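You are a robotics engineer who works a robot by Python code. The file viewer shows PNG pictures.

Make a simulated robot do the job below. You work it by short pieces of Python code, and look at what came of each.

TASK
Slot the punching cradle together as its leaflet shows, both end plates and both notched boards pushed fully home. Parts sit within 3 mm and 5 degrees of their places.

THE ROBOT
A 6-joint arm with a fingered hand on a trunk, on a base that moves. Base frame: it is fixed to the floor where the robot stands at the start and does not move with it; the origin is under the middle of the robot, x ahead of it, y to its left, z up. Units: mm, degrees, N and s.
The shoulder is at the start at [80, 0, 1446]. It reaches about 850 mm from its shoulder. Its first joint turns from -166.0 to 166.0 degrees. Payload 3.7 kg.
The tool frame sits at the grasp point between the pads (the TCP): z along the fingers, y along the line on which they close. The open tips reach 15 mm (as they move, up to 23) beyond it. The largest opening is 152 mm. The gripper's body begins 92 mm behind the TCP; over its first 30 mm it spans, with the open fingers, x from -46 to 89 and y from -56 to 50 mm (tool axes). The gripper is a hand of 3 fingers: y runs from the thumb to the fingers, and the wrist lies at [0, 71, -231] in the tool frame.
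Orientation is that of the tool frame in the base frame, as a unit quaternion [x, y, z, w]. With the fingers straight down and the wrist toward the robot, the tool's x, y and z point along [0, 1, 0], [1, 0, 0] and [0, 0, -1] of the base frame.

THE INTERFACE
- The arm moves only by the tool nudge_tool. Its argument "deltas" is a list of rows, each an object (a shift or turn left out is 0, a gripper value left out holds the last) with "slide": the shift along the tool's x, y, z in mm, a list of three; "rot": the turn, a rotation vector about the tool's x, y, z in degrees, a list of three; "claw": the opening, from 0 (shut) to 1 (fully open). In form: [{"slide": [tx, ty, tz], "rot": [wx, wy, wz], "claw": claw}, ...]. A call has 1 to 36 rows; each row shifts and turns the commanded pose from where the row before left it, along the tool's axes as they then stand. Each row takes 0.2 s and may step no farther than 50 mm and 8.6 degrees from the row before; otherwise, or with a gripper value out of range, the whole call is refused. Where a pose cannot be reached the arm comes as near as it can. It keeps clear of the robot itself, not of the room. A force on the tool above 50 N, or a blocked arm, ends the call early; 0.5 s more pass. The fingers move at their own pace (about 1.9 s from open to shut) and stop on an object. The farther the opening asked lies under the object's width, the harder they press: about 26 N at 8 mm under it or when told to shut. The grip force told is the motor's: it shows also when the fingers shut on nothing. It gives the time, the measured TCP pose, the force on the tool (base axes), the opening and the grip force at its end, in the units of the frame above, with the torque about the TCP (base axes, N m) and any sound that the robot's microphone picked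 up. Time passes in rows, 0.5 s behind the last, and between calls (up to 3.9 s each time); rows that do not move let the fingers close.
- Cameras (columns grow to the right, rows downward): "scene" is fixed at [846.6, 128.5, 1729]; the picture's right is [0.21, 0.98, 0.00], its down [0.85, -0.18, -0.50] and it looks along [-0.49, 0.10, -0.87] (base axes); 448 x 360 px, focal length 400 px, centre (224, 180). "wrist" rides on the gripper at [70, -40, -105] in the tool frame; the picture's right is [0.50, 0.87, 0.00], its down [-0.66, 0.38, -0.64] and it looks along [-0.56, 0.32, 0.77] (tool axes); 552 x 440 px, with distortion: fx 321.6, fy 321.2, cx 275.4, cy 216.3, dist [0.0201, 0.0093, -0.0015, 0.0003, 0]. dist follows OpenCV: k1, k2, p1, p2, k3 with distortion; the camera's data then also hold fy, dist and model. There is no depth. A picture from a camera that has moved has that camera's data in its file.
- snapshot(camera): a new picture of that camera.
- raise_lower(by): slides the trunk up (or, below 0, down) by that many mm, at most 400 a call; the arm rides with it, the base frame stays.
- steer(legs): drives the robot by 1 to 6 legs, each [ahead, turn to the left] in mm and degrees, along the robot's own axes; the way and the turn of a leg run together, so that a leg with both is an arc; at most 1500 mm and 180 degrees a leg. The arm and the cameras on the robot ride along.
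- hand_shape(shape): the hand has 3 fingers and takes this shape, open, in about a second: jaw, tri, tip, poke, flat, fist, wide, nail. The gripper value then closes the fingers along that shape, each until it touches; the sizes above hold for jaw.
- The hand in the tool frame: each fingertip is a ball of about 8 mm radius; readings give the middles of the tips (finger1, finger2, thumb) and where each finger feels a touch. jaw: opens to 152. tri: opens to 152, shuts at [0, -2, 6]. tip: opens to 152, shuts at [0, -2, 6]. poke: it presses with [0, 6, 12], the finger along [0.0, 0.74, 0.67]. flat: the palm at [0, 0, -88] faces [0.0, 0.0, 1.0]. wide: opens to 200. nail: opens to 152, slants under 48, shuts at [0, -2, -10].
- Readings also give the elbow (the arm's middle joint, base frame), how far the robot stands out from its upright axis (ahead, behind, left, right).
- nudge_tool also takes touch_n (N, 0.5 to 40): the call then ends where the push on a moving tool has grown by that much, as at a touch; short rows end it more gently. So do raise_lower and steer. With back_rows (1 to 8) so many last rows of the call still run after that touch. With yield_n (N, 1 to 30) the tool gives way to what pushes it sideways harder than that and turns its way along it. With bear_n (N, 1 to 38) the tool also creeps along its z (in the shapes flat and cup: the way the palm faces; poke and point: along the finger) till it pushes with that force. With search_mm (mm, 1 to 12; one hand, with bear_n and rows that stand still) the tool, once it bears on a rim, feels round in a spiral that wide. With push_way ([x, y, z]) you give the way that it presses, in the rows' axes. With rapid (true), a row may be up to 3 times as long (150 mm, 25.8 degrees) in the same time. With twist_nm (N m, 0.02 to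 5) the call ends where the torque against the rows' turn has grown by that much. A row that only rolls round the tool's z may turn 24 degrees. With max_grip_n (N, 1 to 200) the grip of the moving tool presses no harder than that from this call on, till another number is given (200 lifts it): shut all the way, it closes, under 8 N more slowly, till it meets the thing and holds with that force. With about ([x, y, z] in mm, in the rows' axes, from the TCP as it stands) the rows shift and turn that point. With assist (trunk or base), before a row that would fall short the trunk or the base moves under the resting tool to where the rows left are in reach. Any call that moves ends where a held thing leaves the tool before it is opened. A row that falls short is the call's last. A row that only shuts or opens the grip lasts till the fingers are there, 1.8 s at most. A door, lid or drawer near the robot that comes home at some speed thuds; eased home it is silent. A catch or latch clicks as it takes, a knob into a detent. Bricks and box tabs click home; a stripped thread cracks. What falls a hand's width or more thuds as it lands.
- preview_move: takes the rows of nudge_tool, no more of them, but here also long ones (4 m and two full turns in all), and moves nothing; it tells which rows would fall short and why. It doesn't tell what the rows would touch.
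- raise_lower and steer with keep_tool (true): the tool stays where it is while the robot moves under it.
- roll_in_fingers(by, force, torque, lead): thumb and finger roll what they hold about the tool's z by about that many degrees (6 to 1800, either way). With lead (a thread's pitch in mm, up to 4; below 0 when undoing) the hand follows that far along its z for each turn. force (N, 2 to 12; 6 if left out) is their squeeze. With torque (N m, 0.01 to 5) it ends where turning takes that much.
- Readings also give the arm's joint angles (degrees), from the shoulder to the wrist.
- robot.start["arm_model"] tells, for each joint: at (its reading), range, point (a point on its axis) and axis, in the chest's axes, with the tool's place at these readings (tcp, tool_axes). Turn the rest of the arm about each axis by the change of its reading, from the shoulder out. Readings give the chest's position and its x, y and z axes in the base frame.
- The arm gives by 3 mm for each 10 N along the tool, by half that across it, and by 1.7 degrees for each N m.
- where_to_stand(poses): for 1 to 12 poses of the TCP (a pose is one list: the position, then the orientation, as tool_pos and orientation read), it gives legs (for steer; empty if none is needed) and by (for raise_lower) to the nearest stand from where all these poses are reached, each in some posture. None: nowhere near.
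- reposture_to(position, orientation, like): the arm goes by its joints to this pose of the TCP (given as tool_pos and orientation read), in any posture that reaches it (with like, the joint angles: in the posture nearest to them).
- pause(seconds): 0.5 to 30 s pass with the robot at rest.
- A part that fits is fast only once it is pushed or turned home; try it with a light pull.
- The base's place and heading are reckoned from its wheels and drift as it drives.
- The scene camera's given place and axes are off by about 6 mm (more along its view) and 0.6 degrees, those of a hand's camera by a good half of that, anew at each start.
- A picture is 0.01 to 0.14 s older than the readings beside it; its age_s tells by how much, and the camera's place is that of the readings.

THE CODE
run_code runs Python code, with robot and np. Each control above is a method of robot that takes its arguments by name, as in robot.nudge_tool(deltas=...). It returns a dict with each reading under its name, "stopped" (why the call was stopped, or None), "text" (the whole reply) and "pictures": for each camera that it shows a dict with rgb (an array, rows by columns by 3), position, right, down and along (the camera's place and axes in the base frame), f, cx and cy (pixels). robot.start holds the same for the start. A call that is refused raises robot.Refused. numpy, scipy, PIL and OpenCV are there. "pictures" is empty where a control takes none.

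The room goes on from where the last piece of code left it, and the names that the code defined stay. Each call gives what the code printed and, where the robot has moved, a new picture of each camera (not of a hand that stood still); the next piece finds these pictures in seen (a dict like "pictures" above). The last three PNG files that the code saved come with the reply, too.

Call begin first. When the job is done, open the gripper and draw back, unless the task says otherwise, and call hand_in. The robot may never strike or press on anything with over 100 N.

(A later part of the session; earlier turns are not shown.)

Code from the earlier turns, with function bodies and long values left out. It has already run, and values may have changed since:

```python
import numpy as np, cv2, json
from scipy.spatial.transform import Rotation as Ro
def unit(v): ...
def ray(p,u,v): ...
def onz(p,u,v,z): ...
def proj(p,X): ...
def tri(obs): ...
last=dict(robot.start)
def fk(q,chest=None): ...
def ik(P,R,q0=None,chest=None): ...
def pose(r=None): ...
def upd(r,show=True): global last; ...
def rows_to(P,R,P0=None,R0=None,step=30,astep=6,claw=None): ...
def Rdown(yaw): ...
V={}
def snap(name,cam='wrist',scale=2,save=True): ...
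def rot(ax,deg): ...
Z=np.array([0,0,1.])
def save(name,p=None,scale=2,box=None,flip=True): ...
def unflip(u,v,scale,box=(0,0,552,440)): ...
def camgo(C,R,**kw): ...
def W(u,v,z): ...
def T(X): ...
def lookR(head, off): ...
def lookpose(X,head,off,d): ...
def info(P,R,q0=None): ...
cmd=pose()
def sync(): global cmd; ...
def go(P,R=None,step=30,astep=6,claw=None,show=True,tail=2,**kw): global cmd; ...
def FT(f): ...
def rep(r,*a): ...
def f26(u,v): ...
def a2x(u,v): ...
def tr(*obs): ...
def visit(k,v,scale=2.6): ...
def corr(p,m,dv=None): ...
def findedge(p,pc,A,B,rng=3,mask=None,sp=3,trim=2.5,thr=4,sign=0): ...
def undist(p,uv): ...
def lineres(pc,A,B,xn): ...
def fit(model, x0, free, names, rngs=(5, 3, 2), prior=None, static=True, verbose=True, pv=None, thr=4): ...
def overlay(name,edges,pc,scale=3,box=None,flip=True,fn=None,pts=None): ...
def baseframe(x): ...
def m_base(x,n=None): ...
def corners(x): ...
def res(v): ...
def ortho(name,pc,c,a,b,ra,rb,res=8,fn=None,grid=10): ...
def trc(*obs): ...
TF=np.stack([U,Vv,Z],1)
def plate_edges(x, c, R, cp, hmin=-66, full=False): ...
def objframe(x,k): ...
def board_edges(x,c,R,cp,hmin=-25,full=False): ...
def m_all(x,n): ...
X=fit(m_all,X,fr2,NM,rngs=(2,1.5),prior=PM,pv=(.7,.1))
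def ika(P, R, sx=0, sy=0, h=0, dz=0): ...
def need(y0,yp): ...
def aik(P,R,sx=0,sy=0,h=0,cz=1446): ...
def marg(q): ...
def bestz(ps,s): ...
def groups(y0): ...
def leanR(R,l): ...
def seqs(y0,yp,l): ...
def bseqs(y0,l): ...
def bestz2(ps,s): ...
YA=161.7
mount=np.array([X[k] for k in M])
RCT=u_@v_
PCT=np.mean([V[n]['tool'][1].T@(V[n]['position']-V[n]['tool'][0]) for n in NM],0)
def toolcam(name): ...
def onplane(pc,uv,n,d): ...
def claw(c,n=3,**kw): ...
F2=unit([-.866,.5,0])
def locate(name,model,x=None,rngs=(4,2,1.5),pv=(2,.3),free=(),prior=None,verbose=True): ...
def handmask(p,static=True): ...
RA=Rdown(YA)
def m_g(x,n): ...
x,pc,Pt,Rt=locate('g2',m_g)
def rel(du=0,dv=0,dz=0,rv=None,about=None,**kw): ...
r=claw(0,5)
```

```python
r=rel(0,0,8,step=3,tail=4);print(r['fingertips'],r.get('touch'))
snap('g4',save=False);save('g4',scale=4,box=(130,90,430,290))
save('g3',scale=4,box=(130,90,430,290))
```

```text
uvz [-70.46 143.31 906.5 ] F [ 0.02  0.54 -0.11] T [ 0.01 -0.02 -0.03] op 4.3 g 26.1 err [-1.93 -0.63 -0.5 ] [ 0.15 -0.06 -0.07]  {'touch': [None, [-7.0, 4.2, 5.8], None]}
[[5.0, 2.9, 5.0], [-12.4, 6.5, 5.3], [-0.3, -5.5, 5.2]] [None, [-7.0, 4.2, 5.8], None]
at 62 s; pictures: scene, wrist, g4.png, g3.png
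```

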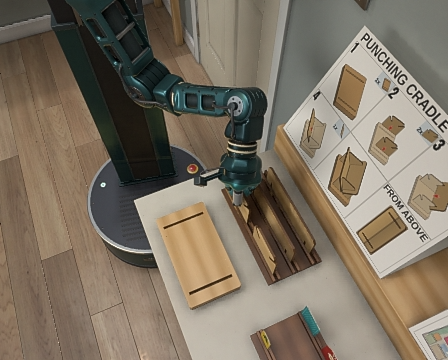

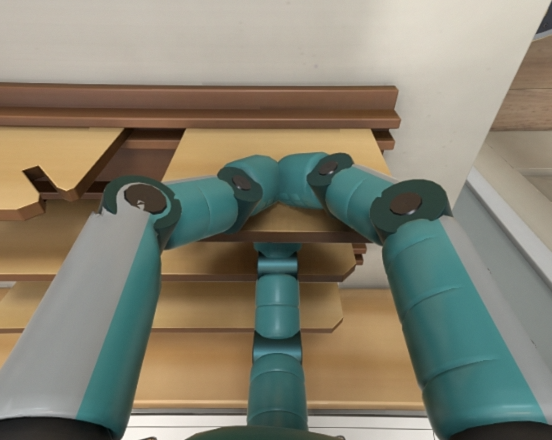

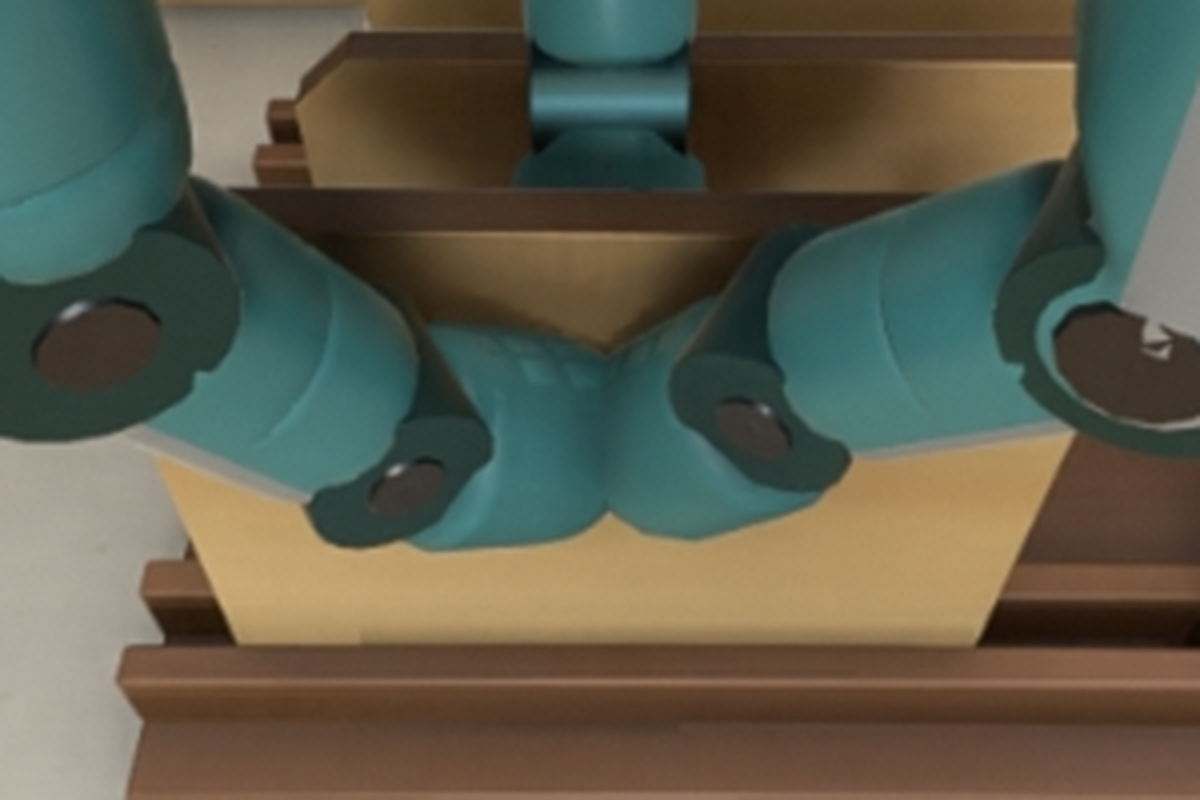

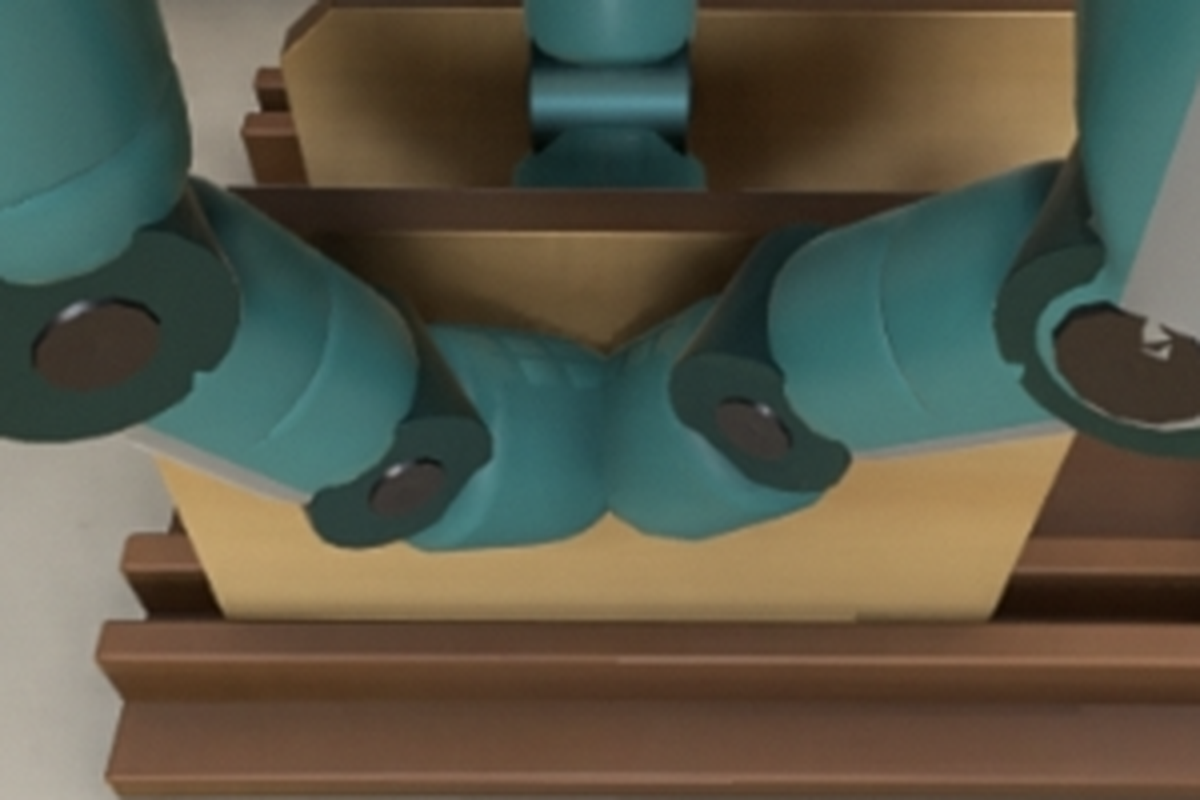

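```python
def st(r): print('   tips',r['fingertips'],r.get('touch'))
r=rel(0,0,-7.5,step=2,tail=3);st(r)
for i in range(4):
    r=rel(0,0,-1,step=1,tail=3,touch_n=12);st(r)
    if FT(r['wrist_force'])[2]>9: break
snap('g5',save=False);save('g5',scale=4,box=(130,90,430,290))
```

```text
uvz [-69.56 143.73 898.9 ] F [-0.05  0.07 -0.31] T [-0.02 -0.01  0.  ] op 4.3 g 26.1 err [-2.84 -1.05 -0.4 ] [ 0.15 -0.06 -0.07]  {'touch': [None, [-6.9, 3.8, 4.1], None]}
   tips [[5.0, 2.9, 5.0], [-12.4, 6.5, 5.3], [-0.3, -5.5, 5.2]] [None, [-6.9, 3.8, 4.1], None]
uvz [-71.32 142.16 898.  ] F [ 0.12  0.35 -0.17] T [0.02 0.01 0.03] op 4.3 g 26.5 err [-1.07  0.52 -0.5 ] [ 0.15 -0.06 -0.07]  {'touch': [None, [-6.6, 4.0, 4.9], None]}
   tips [[5.0, 2.9, 5.0], [-12.4, 6.5, 5.3], [-0.3, -5.5, 5.2]] [None, [-6.6, 4.0, 4.9], None]
uvz [-70.44 143.41 897.3 ] F [0.37 0.23 0.14] T [ 0.03 -0.01 -0.01] op 4.3 g 25.6 err [-1.95 -0.73 -0.8 ] [ 0.15 -0.06 -0.07]  {'touch': [None, [-7.8, 5.0, 4.5], None]}
   tips [[5.0, 2.9, 5.0], [-12.4, 6.5, 5.3], [-0.3, -5.5, 5.2]] [None, [-7.8, 5.0, 4.5], None]
uvz [-71.04 143.02 895.7 ] F [-0.64  0.02  2.25] T [0.02 0.01 0.04] op 4.3 g 26.5 err [-1.36 -0.34 -0.2 ] [ 0.1   0.05 -0.07]  {'touch': [None, [-7.7, 3.4, 5.7], None]}
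   tips [[5.0, 2.9, 5.0], [-12.4, 6.5, 5.3], [-0.3, -5.5, 5.2]] [None, [-7.7, 3.4, 5.7], None]
uvz [-71.13 143.04 895.5 ] F [-0.6  -0.08  4.15] T [ 0.06 -0.01 -0.02] op 4.4 g 25.8 err [-1.26 -0.36 -1.  ] [ 0.1   0.05 -0.07]  {'touch': [None, [-6.8, 4.2, 5.0], None]}
   tips [[5.0, 2.9, 5.0], [-12.4, 6.5, 5.3], [-0.3, -5.5, 5.2]] [None, [-6.8, 4.2, 5.0], None]
at 68 s; pictures: scene, wrist, g5.png
```

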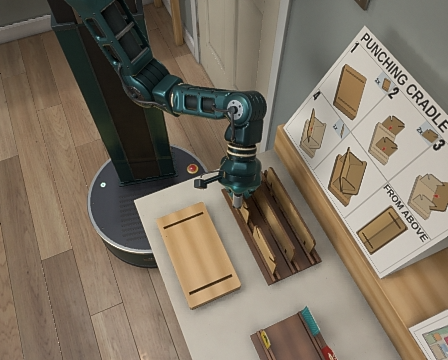

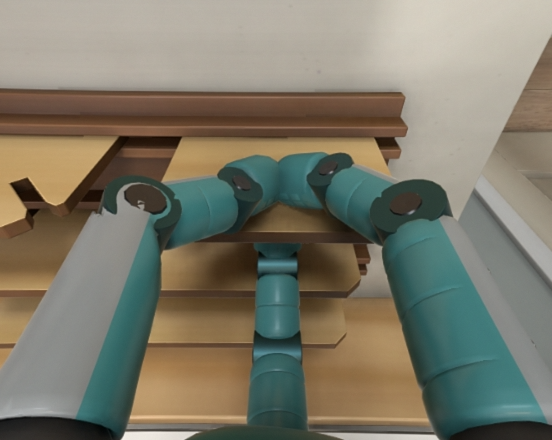

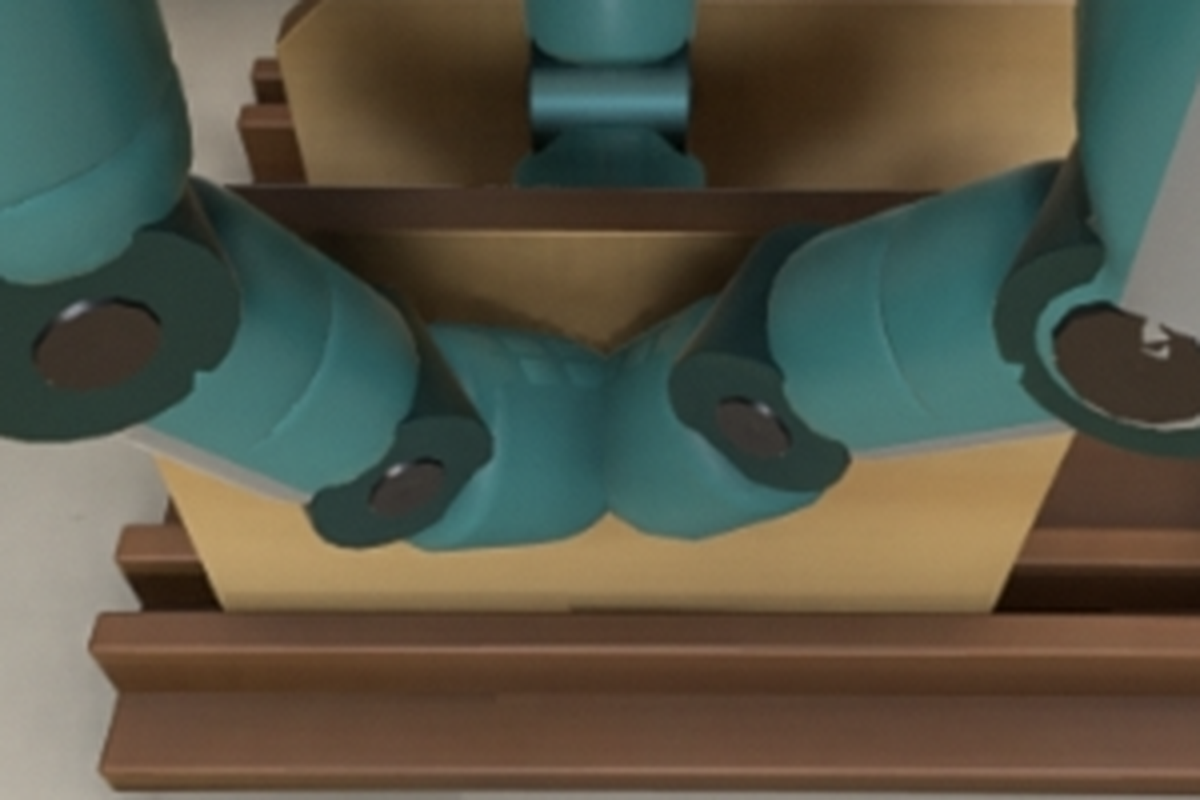

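```python
for i in range(3):
    r=rel(0,0,-1,step=1,tail=3)
    if FT(r['mean force'])[2]>11: break
snap('g6',save=False);save('g6',scale=4,box=(130,90,430,290))
r=go(W(-72,142.5,940),step=5,tail=3);st(r)
snap('g7',save=False);save('g7',scale=4,box=(130,90,430,290))
```

```text
uvz [-71.11 143.14 895.4 ] F [-0.71  0.02  6.24] T [ 0.01  0.02 -0.02] op 4.4 g 25.4 err [-1.28 -0.46 -1.9 ] [0.16 0.2  0.09]  {'touch': [None, [-6.8, 3.5, 4.9], None]}
uvz [-71.11 143.14 895.3 ] F [-0.82 -0.31  7.67] T [ 0.03  0.03 -0.01] op 4.4 g 26.1 err [-1.28 -0.46 -2.8 ] [0.27 0.24 0.09]  {'touch': [None, [-6.7, 3.9, 5.0], None]}
uvz [-69.92 142.48 894.4 ] F [-1.13 -0.49  9.7 ] T [ 0.05 -0.    0.04] op 4.7 g 26.3 err [-2.47  0.2  -2.9 ] [0.12 0.3  0.09]  {'touch': [None, [-6.7, 4.3, 5.4], None]}
uvz [-70.01 143.52 938.3 ] F [ 0.04  0.15 -0.17] T [-0.01  0.01  0.03] op 4.4 g 26.2 err [-1.99 -1.02  1.7 ] [ 0.15 -0.06  0.09]  {'touch': [None, [-7.9, 4.2, 4.8], None]}
   tips [[5.0, 2.9, 5.0], [-12.4, 6.5, 5.3], [0.0, -6.5, 3.8]] [None, [-7.9, 4.2, 4.8], None]
at 73 s; pictures: scene, wrist, g6.png, g7.png
```

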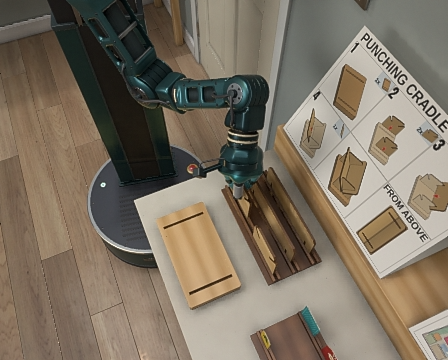

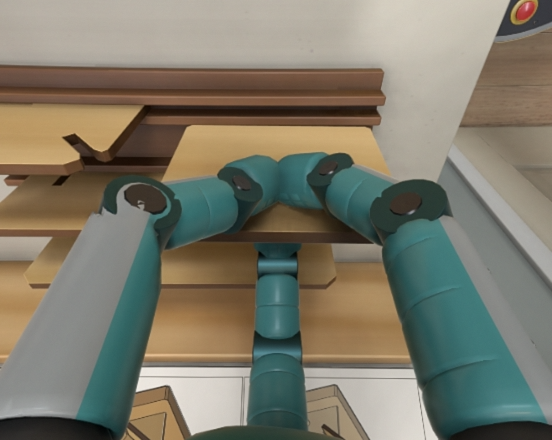

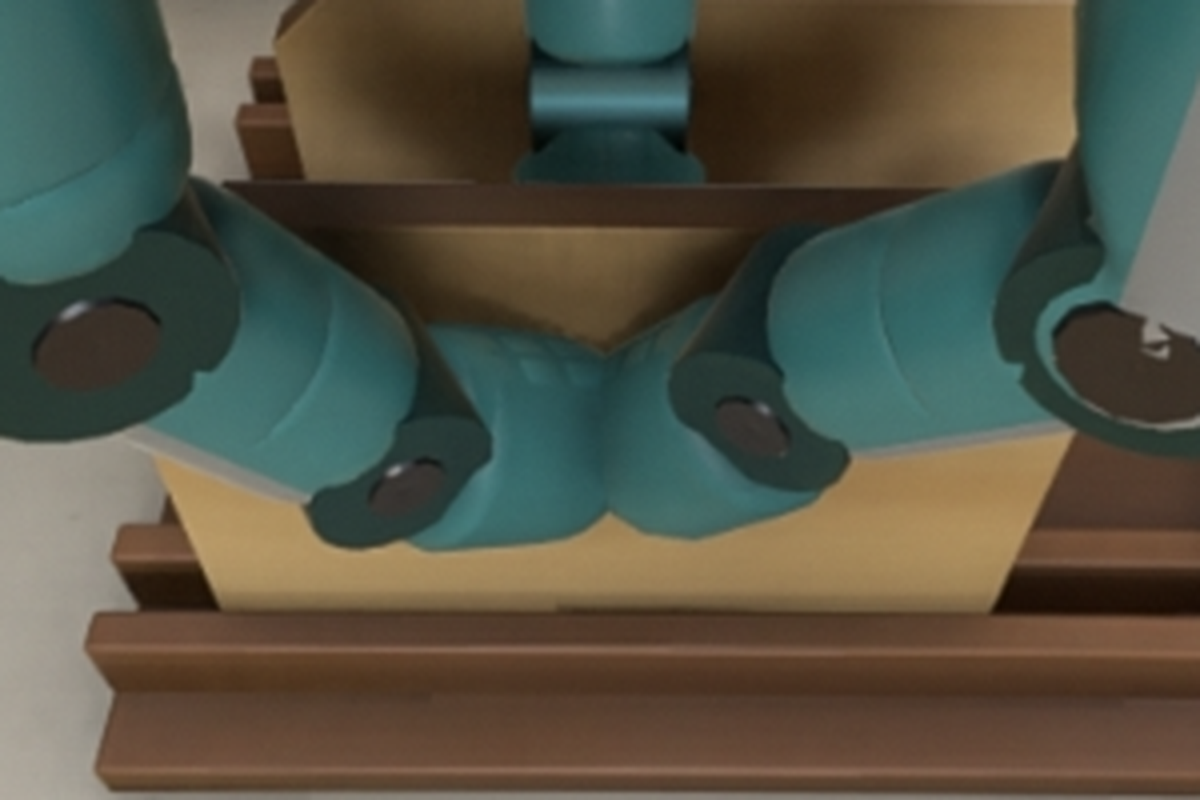

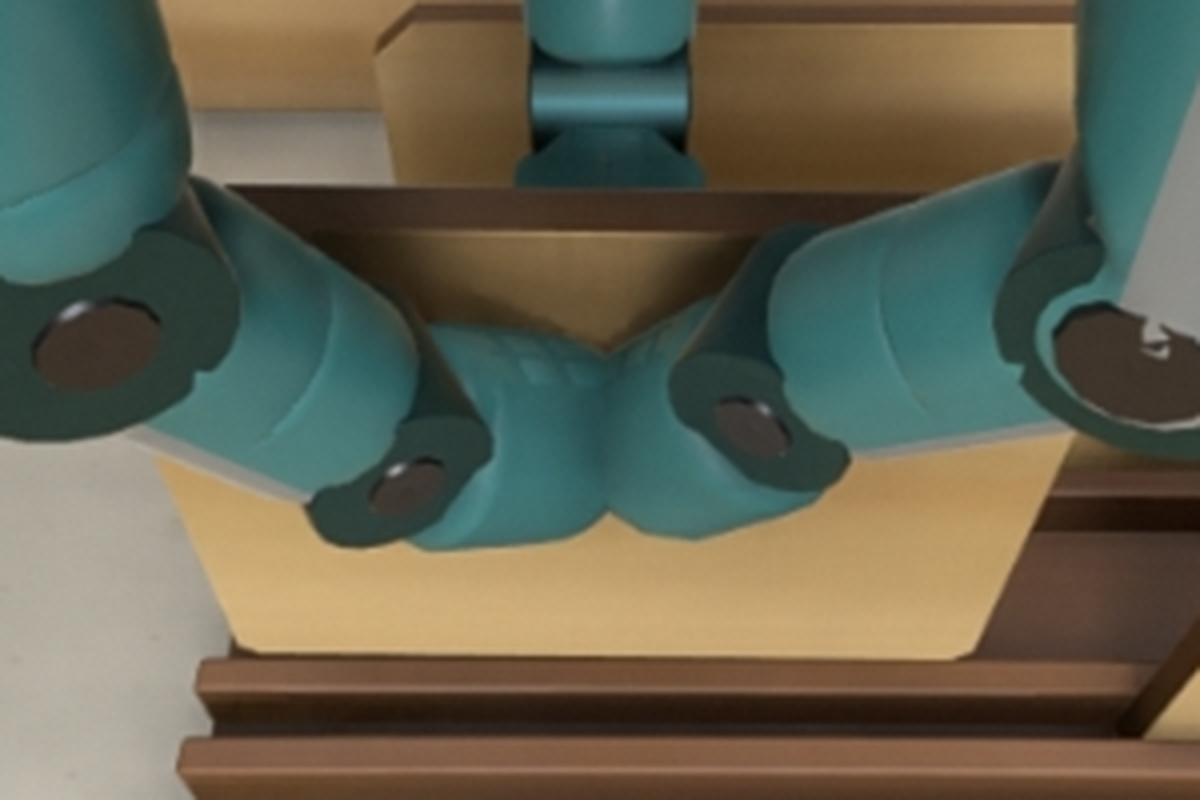

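```python
HT=np.stack([np.cross(F2,-Z),F2,-Z],1)
def toolview(name):
    q=dict(V[name]);q.update(position=PCT,right=RCT[:,0],down=RCT[:,1],along=RCT[:,2]);V[name+'t']=q;return name+'t'
def heldframe(x): return HT@np.array([x['ha'],x['hn'],x['hh']]),HT@Ro.from_rotvec(np.radians([x['hrx'],x['hry'],x['hrz']])).as_matrix()
def m_heldplate(x,n):
    c,R=heldframe(x);t=x['pt']/2;w=x['pw']/2;f=lambda a,h,n=-t:c+R@np.array([a,n,h])
    return [(f(-20,0),f(20,0),'top'),(f(-30,0,t),f(30,0,t),'topback'),(f(-w,-48),f(-w,-x['ph']+3),'side'),(f(w,-48),f(w,-x['ph']+3),'side'),(f(-w+4,-x['ph']),f(w-4,-x['ph']),'bottom')]
H=dict(X);H.update(ha=-.5,hn=6,hh=16,hrx=-2,hry=0,hrz=0)
HF=['ha','hn','hh','hrx','hry','hrz']
n=toolview('g7')
for ph in (84,86,88):
    H['ph']=ph
    h=fit(m_heldplate,H,HF,[n],rngs=(6,3,1.5),static=False)
h=fit(m_heldplate,h,HF+['ph'],[n],rngs=(1.5,),static=False)
overlay(n,m_heldplate(h,n),fit.cam(h,n),scale=4,box=(130,90,430,290))
# rack floor height
def m_rack(x,n):
    return [(W(-125,x['rv'],x['rz']),W(120,x['rv']+x['rs'],x['rz']),'ledge')]
print(trc(('c2',(277,717)),('c3',(391,558)),('c1',(497,399)),('b1',(359,659)),('c5',(311,734))))
print(trc(('c2',(1122,722)),('c3',(1067,332)),('c1',(1177,628)),('b1',(1061,667)),('c5',(1097,741)),('c4',(1004,480))))
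```

```text
{'ha': '0.06±0.31', 'hn': '6.34±0.12', 'hh': '14.70±0.13', 'hrx': '-1.96±0.07', 'hry': '0.31±0.21', 'hrz': '-0.34±0.17'}
mad {'g7t': 0.07}
{'ha': '0.10±0.30', 'hn': '5.24±0.12', 'hh': '15.83±0.13', 'hrx': '-0.92±0.07', 'hry': '0.35±0.20', 'hrz': '-0.35±0.16'}
mad {'g7t': 0.11}
{'ha': '0.25±0.38', 'hn': '4.20±0.14', 'hh': '16.90±0.15', 'hrx': '0.06±0.08', 'hry': '0.46±0.25', 'hrz': '-0.28±0.19'}
mad {'g7t': 0.23}
{'ha': '0.09±0.27', 'hn': '5.98±0.30', 'hh': '15.06±0.31', 'hrx': '-1.62±0.27', 'hry': '0.34±0.18', 'hrz': '-0.34±0.16', 'ph': '84.61±0.51'}
mad {'g7t': 0.07}
(array([-137.76,  129.04,  824.72]), array([0.77, 0.69, 0.56, 1.19, 0.65]))
(array([132.24, 127.94, 824.59]), array([1.  , 1.07, 0.31, 1.8 , 0.14, 0.93]))
at 73 s; pictures: g7to.png
```

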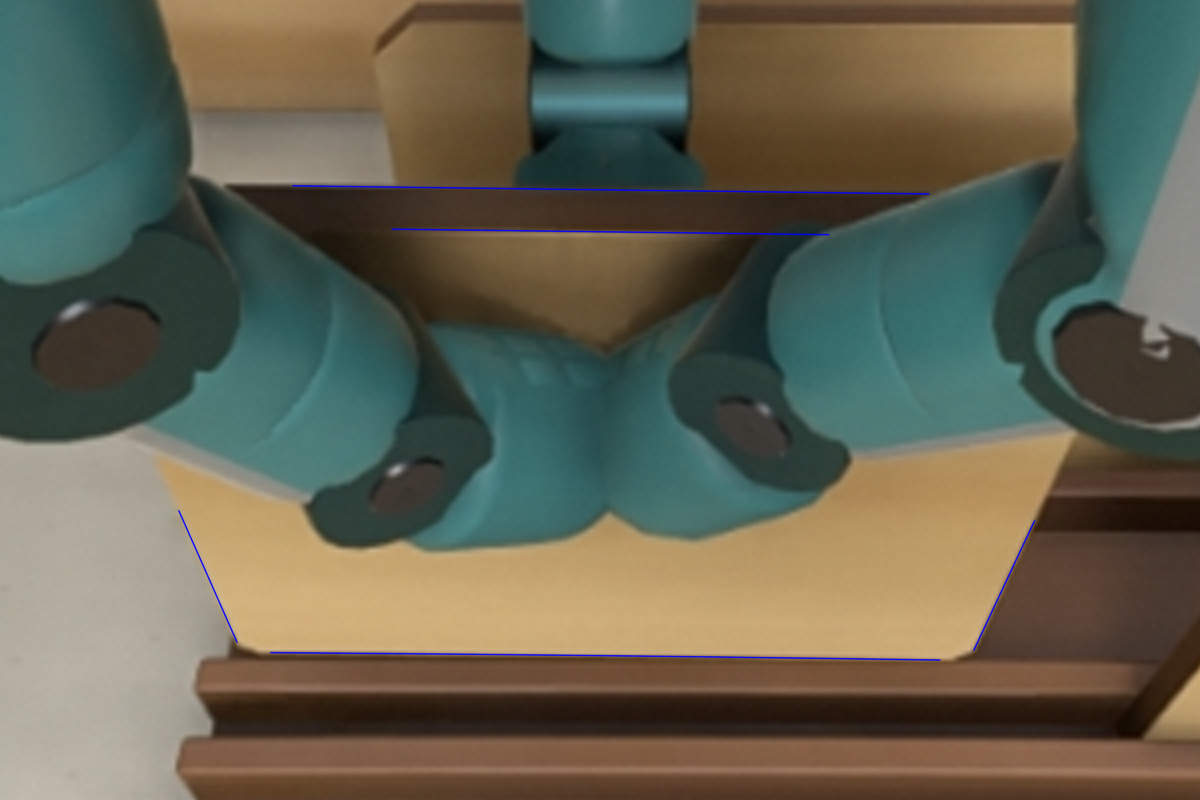

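```python
H['ph']=X['ph']=86.5
H=fit(m_heldplate,H,HF,[n],rngs=(6,3,1.5),static=False)
CZ=last['chest position'][2]
def jpath(qs,step=30,astep=6):
    out=[]
    for qa,qb in zip(qs[:-1],qs[1:]):
        n=int(np.ceil(max(np.abs(qb-qa).max()/astep,np.linalg.norm(fk(qa)[0]-fk(qb)[0])/step)))
        out+=[qa+(qb-qa)*(i+1)/n for i in range(n)]
    return out
RB=Rdown(YA+90)
qa=aik(W(-70,10,985),RA,cz=CZ);qb=aik(W(-88,7,985),RB,cz=CZ);print(qa,qb)
qm=(qa+qb)/2;qm[4]=0;qm[5]=-85;qm[1]+=8
path=jpath([qa,qm,qb])
c,Rh=heldframe(H)
for q in path[::3]:
    P,R,pts=fk(q);cs=[T(P+R@(c+Rh@np.array([a,0,-86]))) for a in (-51,51)]
    print(q.round(),T(P).round(),'plate',cs[0].round(),cs[1].round(),'cam',T(P+R@PCT).round())
```

```text
{'ha': '0.16±0.32', 'hn': '4.99±0.13', 'hh': '16.10±0.13', 'hrx': '-0.67±0.07', 'hry': '0.39±0.22', 'hrz': '-0.32±0.17'}
mad {'g7t': 0.14}
[ -26.73   16.34    0.    119.57  -27.89 -103.54 -149.58] [  -9.59   15.87    0.    120.33   37.24 -110.17  139.33]
[ -26.   17.    0.  120.  -27. -103. -144.] [-60.  20. 988.] plate [-107.   32.  917.] [ -6.  25. 920.] cam [ -70.  -67. 1086.]
[ -25.   18.    0.  120.  -23. -101. -126.] [ -28.   48. 1003.] plate [-62.  84. 932.] [ 35.  55. 944.] cam [ -68.  -54. 1077.]
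[ -24.   19.    0.  120.  -20.  -98. -109.] [   4.   70. 1027.] plate [-13. 127. 964.] [ 75.  77. 978.] cam [ -62.  -35. 1071.]
[-23.  19.   0. 120. -17. -96. -92.] [  35.   85. 1059.] plate [  36.  157. 1011.] [ 112.   90. 1019.] cam [ -52.  -12. 1070.]
[-22.  20.   0. 120. -13. -94. -74.] [  64.   91. 1095.] plate [  81.  171. 1068.] [ 144.   91. 1063.] cam [ -39.   12. 1075.]
[-21.  21.   0. 120. -10. -92. -57.] [  88.   88. 1134.] plate [ 120.  168. 1130.] [ 170.   82. 1106.] cam [ -23.   35. 1089.]
[-20.  22.   0. 120.  -7. -89. -40.] [ 107.   76. 1171.] plate [ 151.  148. 1190.] [ 189.   65. 1146.] cam [  -7.   56. 1109.]
[-19.  23.   0. 120.  -3. -87. -22.] [ 122.   56. 1204.] plate [ 173.  113. 1244.] [ 203.   40. 1179.] cam [  10.   72. 1136.]
[-18.  24.   0. 120.  -0. -85.  -5.] [ 131.   32. 1230.] plate [ 188.   67. 1285.] [ 211.   13. 1202.] cam [  26.   81. 1168.]
[-17.  23.   0. 120.   4. -88.  12.] [ 128.   10. 1206.] plate [ 194.   22. 1261.] [ 202.   -8. 1164.] cam [  25.   85. 1174.]
[-16.  22.   0. 120.   9. -91.  30.] [ 120.  -10. 1174.] plate [ 192.  -21. 1220.] [ 185.  -23. 1118.] cam [  27.   82. 1177.]
[-15.  21.   0. 120.  13. -94.  47.] [ 105.  -24. 1136.] plate [ 179.  -56. 1167.] [ 160.  -31. 1070.] cam [  29.   75. 1177.]
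[-14.  20.   0. 120.  18. -97.  64.] [  82.  -32. 1097.] plate [ 153.  -80. 1106.] [ 125.  -30. 1022.] cam [  30.   63. 1171.]
[ -13.   19.    0.  120.   22. -100.   82.] [  51.  -33. 1059.] plate [ 113.  -92. 1045.] [ 82. -20. 979.] cam [  29.   49. 1159.]
[ -12.   18.    0.  120.   27. -103.   99.] [  14.  -27. 1026.] plate [ 61. -90. 990.] [ 33.  -2. 946.] cam [  25.   35. 1142.]
[ -11.   17.    0.  120.   31. -106.  116.] [ -28.  -15. 1002.] plate [ -1. -77. 947.] [-20.  21. 924.] cam [  15.   21. 1120.]
[ -10.   16.    0.  120.   36. -109.  134.] [-73.   1. 988.] plate [-69. -54. 920.] [-74.  48. 915.] cam [  -1.   10. 1097.]
at 73 s; pictures: none, as the robot has not moved
```

```python
def gopath(poses,tail=2,preview=False,**kw):
    global cmd
    rows=[];c=cmd;cs=[]
    for P,R in poses:
        rr=rows_to(P,R,c[0],c[1],step=45,astep=8.4);rows+=rr;c=(P,R)
    rows+=[{}]*tail
    if preview: print(len(rows),robot.preview_move(deltas=rows[:36])['text']);return
    cmd=c
    for i in range(0,len(rows),36):
        r=upd(robot.nudge_tool(deltas=rows[i:i+36],**kw),False)
        rep(r,r['joint angles'])
        if r['stopped']: sync();break
    return r
go(W(-70,130,995),RA,step=15,tail=0)
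go(W(-70,10,995),RA,step=25)
def swing(Pa,Ra,Pb,Rb):
    qa=aik(Pa,Ra,cz=CZ);qb=aik(Pb,Rb,cz=CZ)
    qm=(qa+qb)/2;qm[4]=0;qm[5]=-85;qm[1]+=8
    return [fk(q)[:2] for q in jpath([qa,qm,qb],astep=7)][:-1]+[(Pb,Rb)]
ps=swing(W(-70,10,995),RA,W(-88,7,985),RB)
gopath(ps,preview=True)
```

```text
uvz [-69.81 134.28 988.3 ] F [ 0.02 -0.41 -0.7 ] T [-0.03 -0.   -0.04] op 0.0 g 7.6 err [-0.19 -4.28  6.7 ] [ 0.15 -0.06  0.09] STOP stopped in row 4: the held thing left the tool; the commanded pose is now the measured one {'stopped in row 4': 'the held thing left the tool; the commanded pose is now the measured one'}
uvz [-68.67   9.26 995.3 ] F [-0.01 -0.24  0.17] T [-0.02 -0.01  0.  ] op 0.0 g 25.8 err [-1.33  0.74 -0.3 ] [ 0.06  0.15 -0.07]  
44 every row is in reach
fingertips at the last pose, as now bent (base frame): [[550.0, 107.0, 1028.0], [540.0, 106.0, 1024.0], [545.0, 116.0, 1024.0]]
at 77 s; pictures: scene, wrist
```

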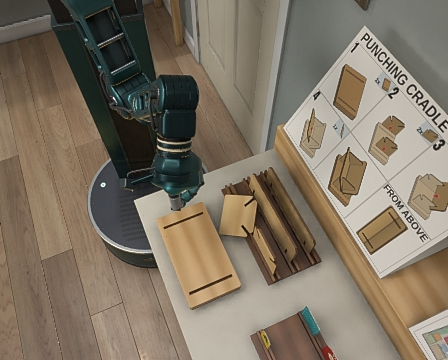

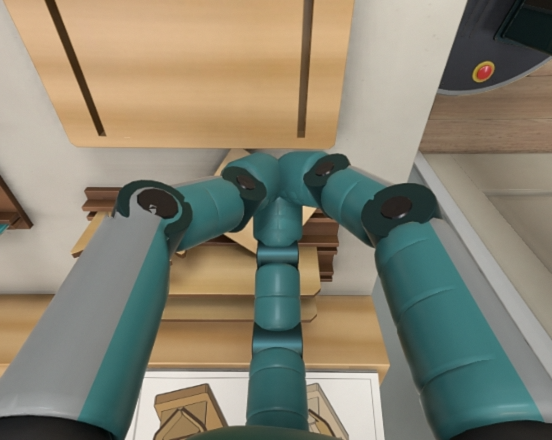

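```python
claw(1)
visit('k1',(W(-60,115,835),102,25,220))
visit('k2',(W(-60,115,835),102,62,220))
p=snap('sc',cam='scene',save=False);save('sc',box=(140,140,340,310),scale=6,flip=False)
```

```text
1 op 151.2 g 0.1 [[73.3, 41.6, 5.6], [-72.8, 42.6, 5.4], [0.3, -83.9, 6.0]] r [84.28 84.35 83.9 ] F [ 0.02 -0.05 -0.02] None {}
uvz [-58.46  70.78 911.1 ] F [ 0.26  0.11 -0.05] T [ 0.02  0.02 -0.01] op 151.2 g 0.2 err [-1.73  2.12  1.08] [-0.01  0.26  0.03]  
uvz [-58.33  34.57 873.  ] F [-0.78  0.47  2.54] T [-0.07 -0.19  0.  ] op 150.5 g 0.0 err [-1.81  0.36 -1.7 ] [-0.    0.71 -0.13]  {'touch': [None, None, [4.8, -90.9, 13.3]]}
at 83 s; pictures: scene, wrist, k1.png, k2.png, sc.png
```

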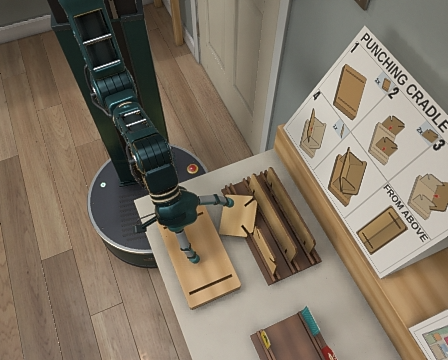

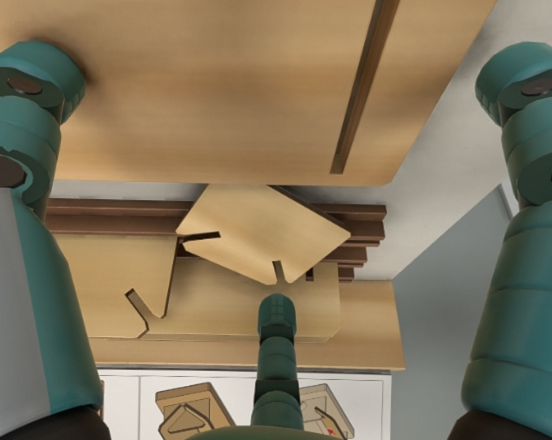

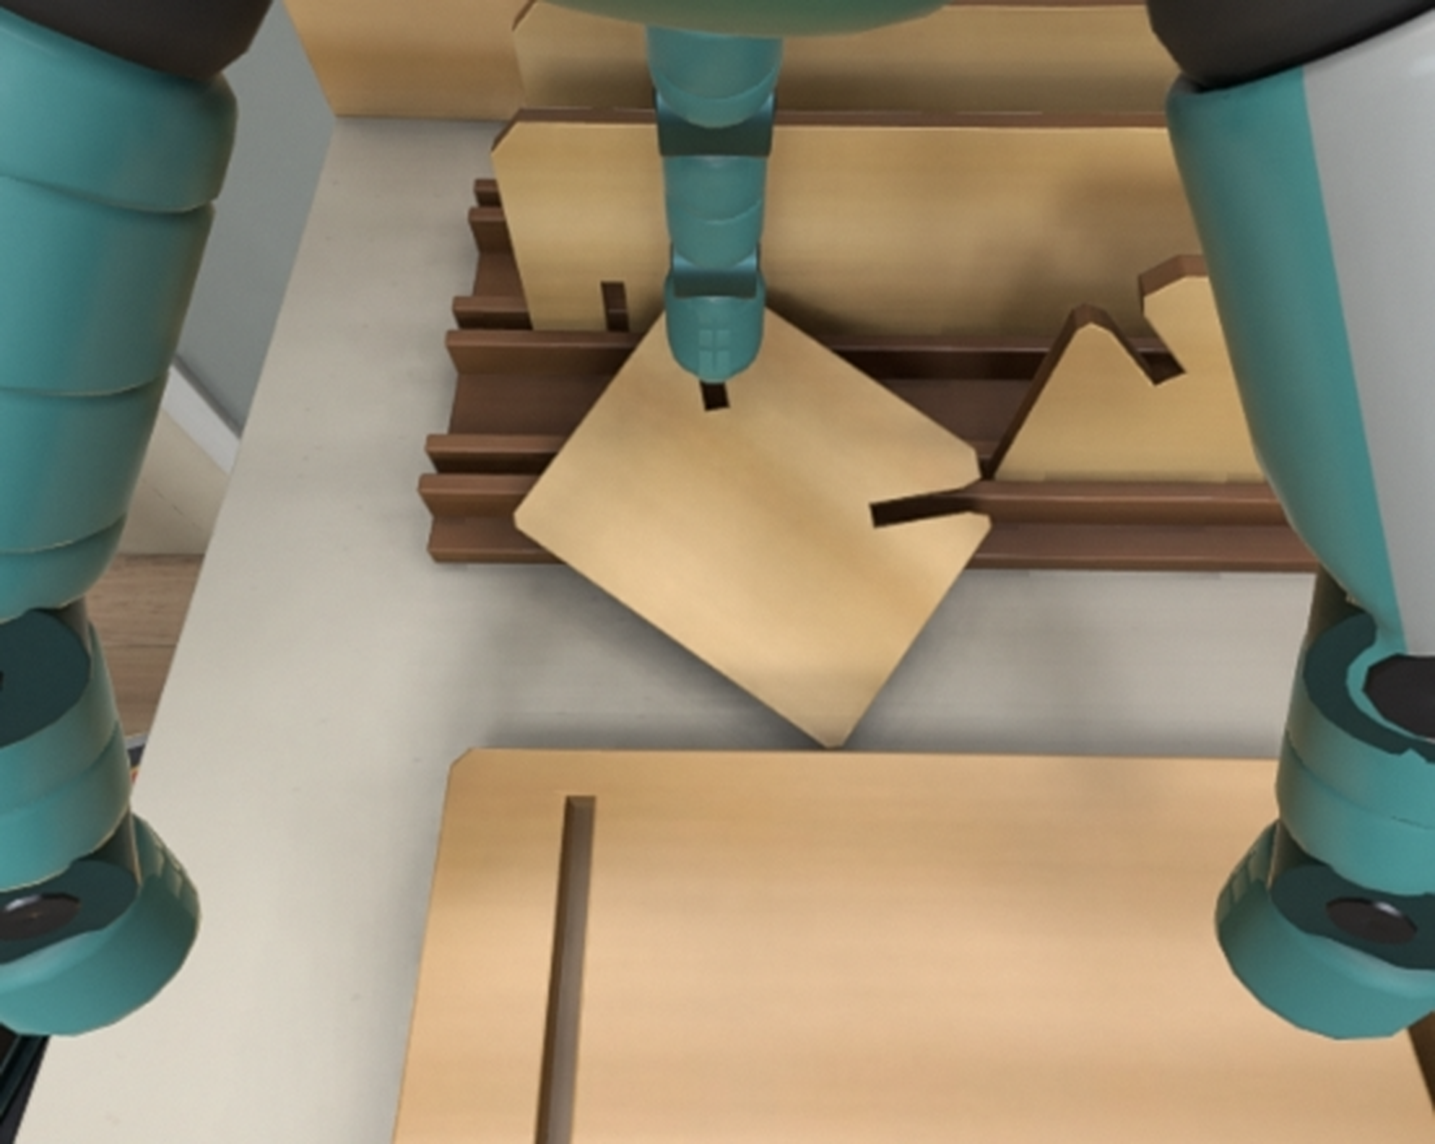

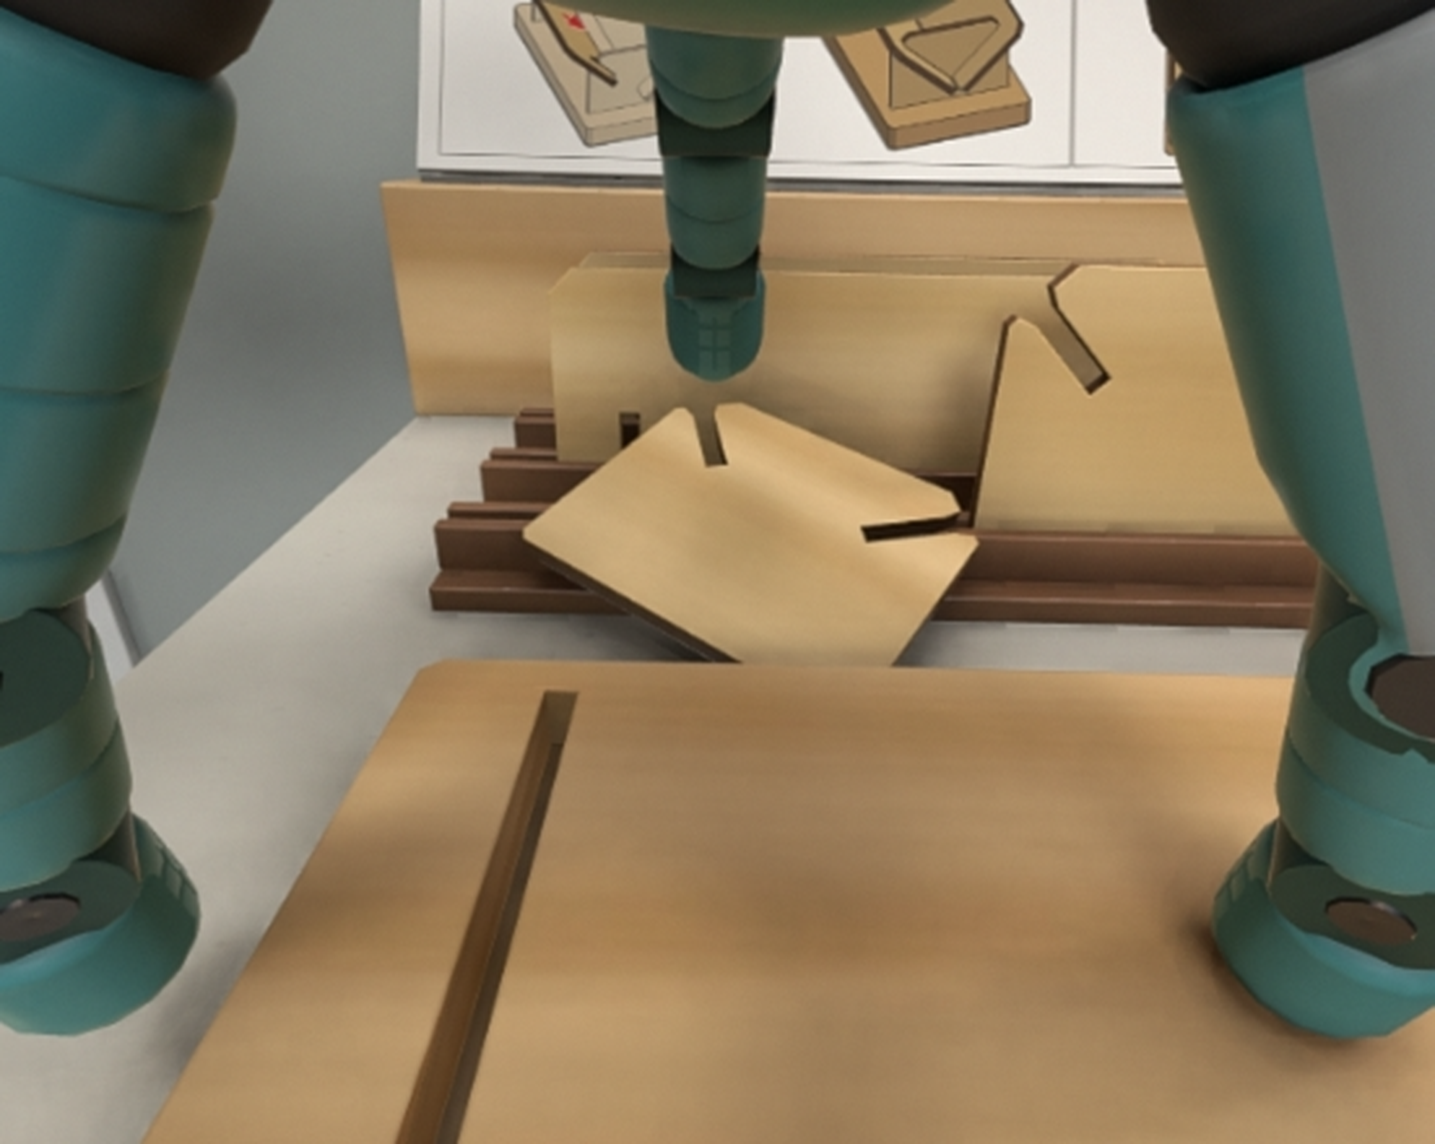

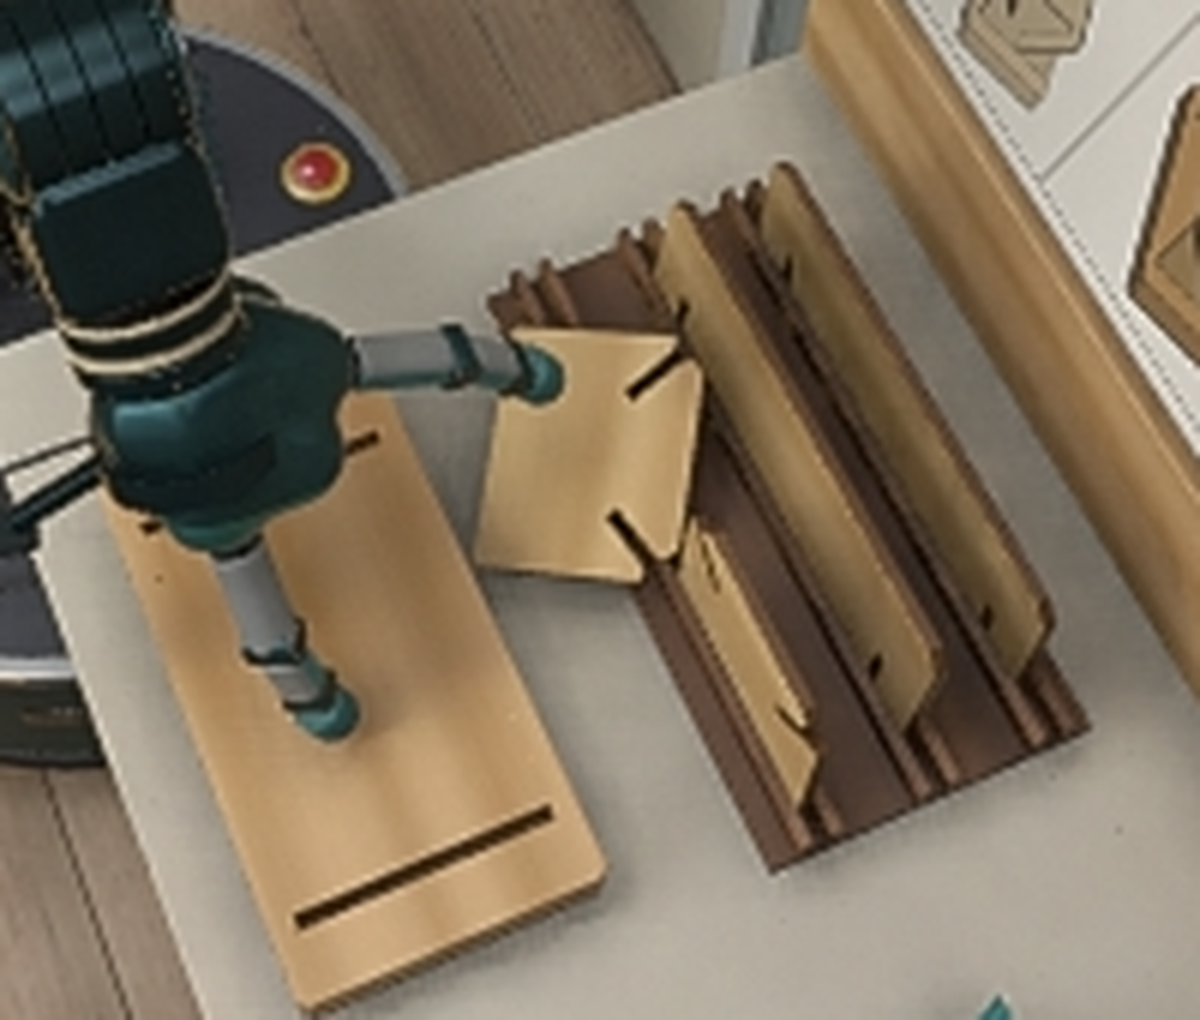

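```python
rel(0,0,70,step=15)
P,R=lookpose(W(-60,120,835),85,35,260);info(P,R)
visit('k3',(W(-60,120,835),85,35,260))
def mcam(n): return corr(V[n],mount)
def trm(*obs):
    Y,e=tri([(mcam(n),*f26(*uv)) for n,uv in obs]);return T(Y),np.array(e)
print(trm(('k1',(514,519)),('k2',(523,533))))
print(trm(('k1',(869,505)),('k2',(861,528))))
print(trm(('k1',(706,411)),('k2',(706,467))))
```

```text
uvz [-58.84  34.07 940.8 ] F [-0.41  0.06  0.19] T [-0.01 -0.04 -0.01] op 149.8 g 0.0 err [-1.29  0.86  0.5 ] [ 0.03  0.36 -0.2 ]  
q [ -37.39   15.77    0.    107.02  -43.39 -105.78 -127.99] e 0.0 tips [array([-165.,   26.,  934.]), array([-59., 125., 923.]), array([-26., -16., 934.])] wrist [-125.  116. 1163.] cam [-104.  -22. 1048.]
uvz [-83.23  45.85 936.  ] F [ 0.15 -0.08 -0.13] T [0.01 0.02 0.01] op 149.8 g 0.0 err [ 0.26 -0.16  0.48] [0.14 0.45 0.  ]  
(array([-110.29,  129.83,  842.64]), array([0.73, 0.7 ]))
(array([-18.5 , 134.35, 844.06]), array([0.64, 0.6 ]))
(array([-61.29, 157.35, 852.44]), array([0.99, 0.88]))
at 86 s; pictures: scene, wrist, k3.png
```

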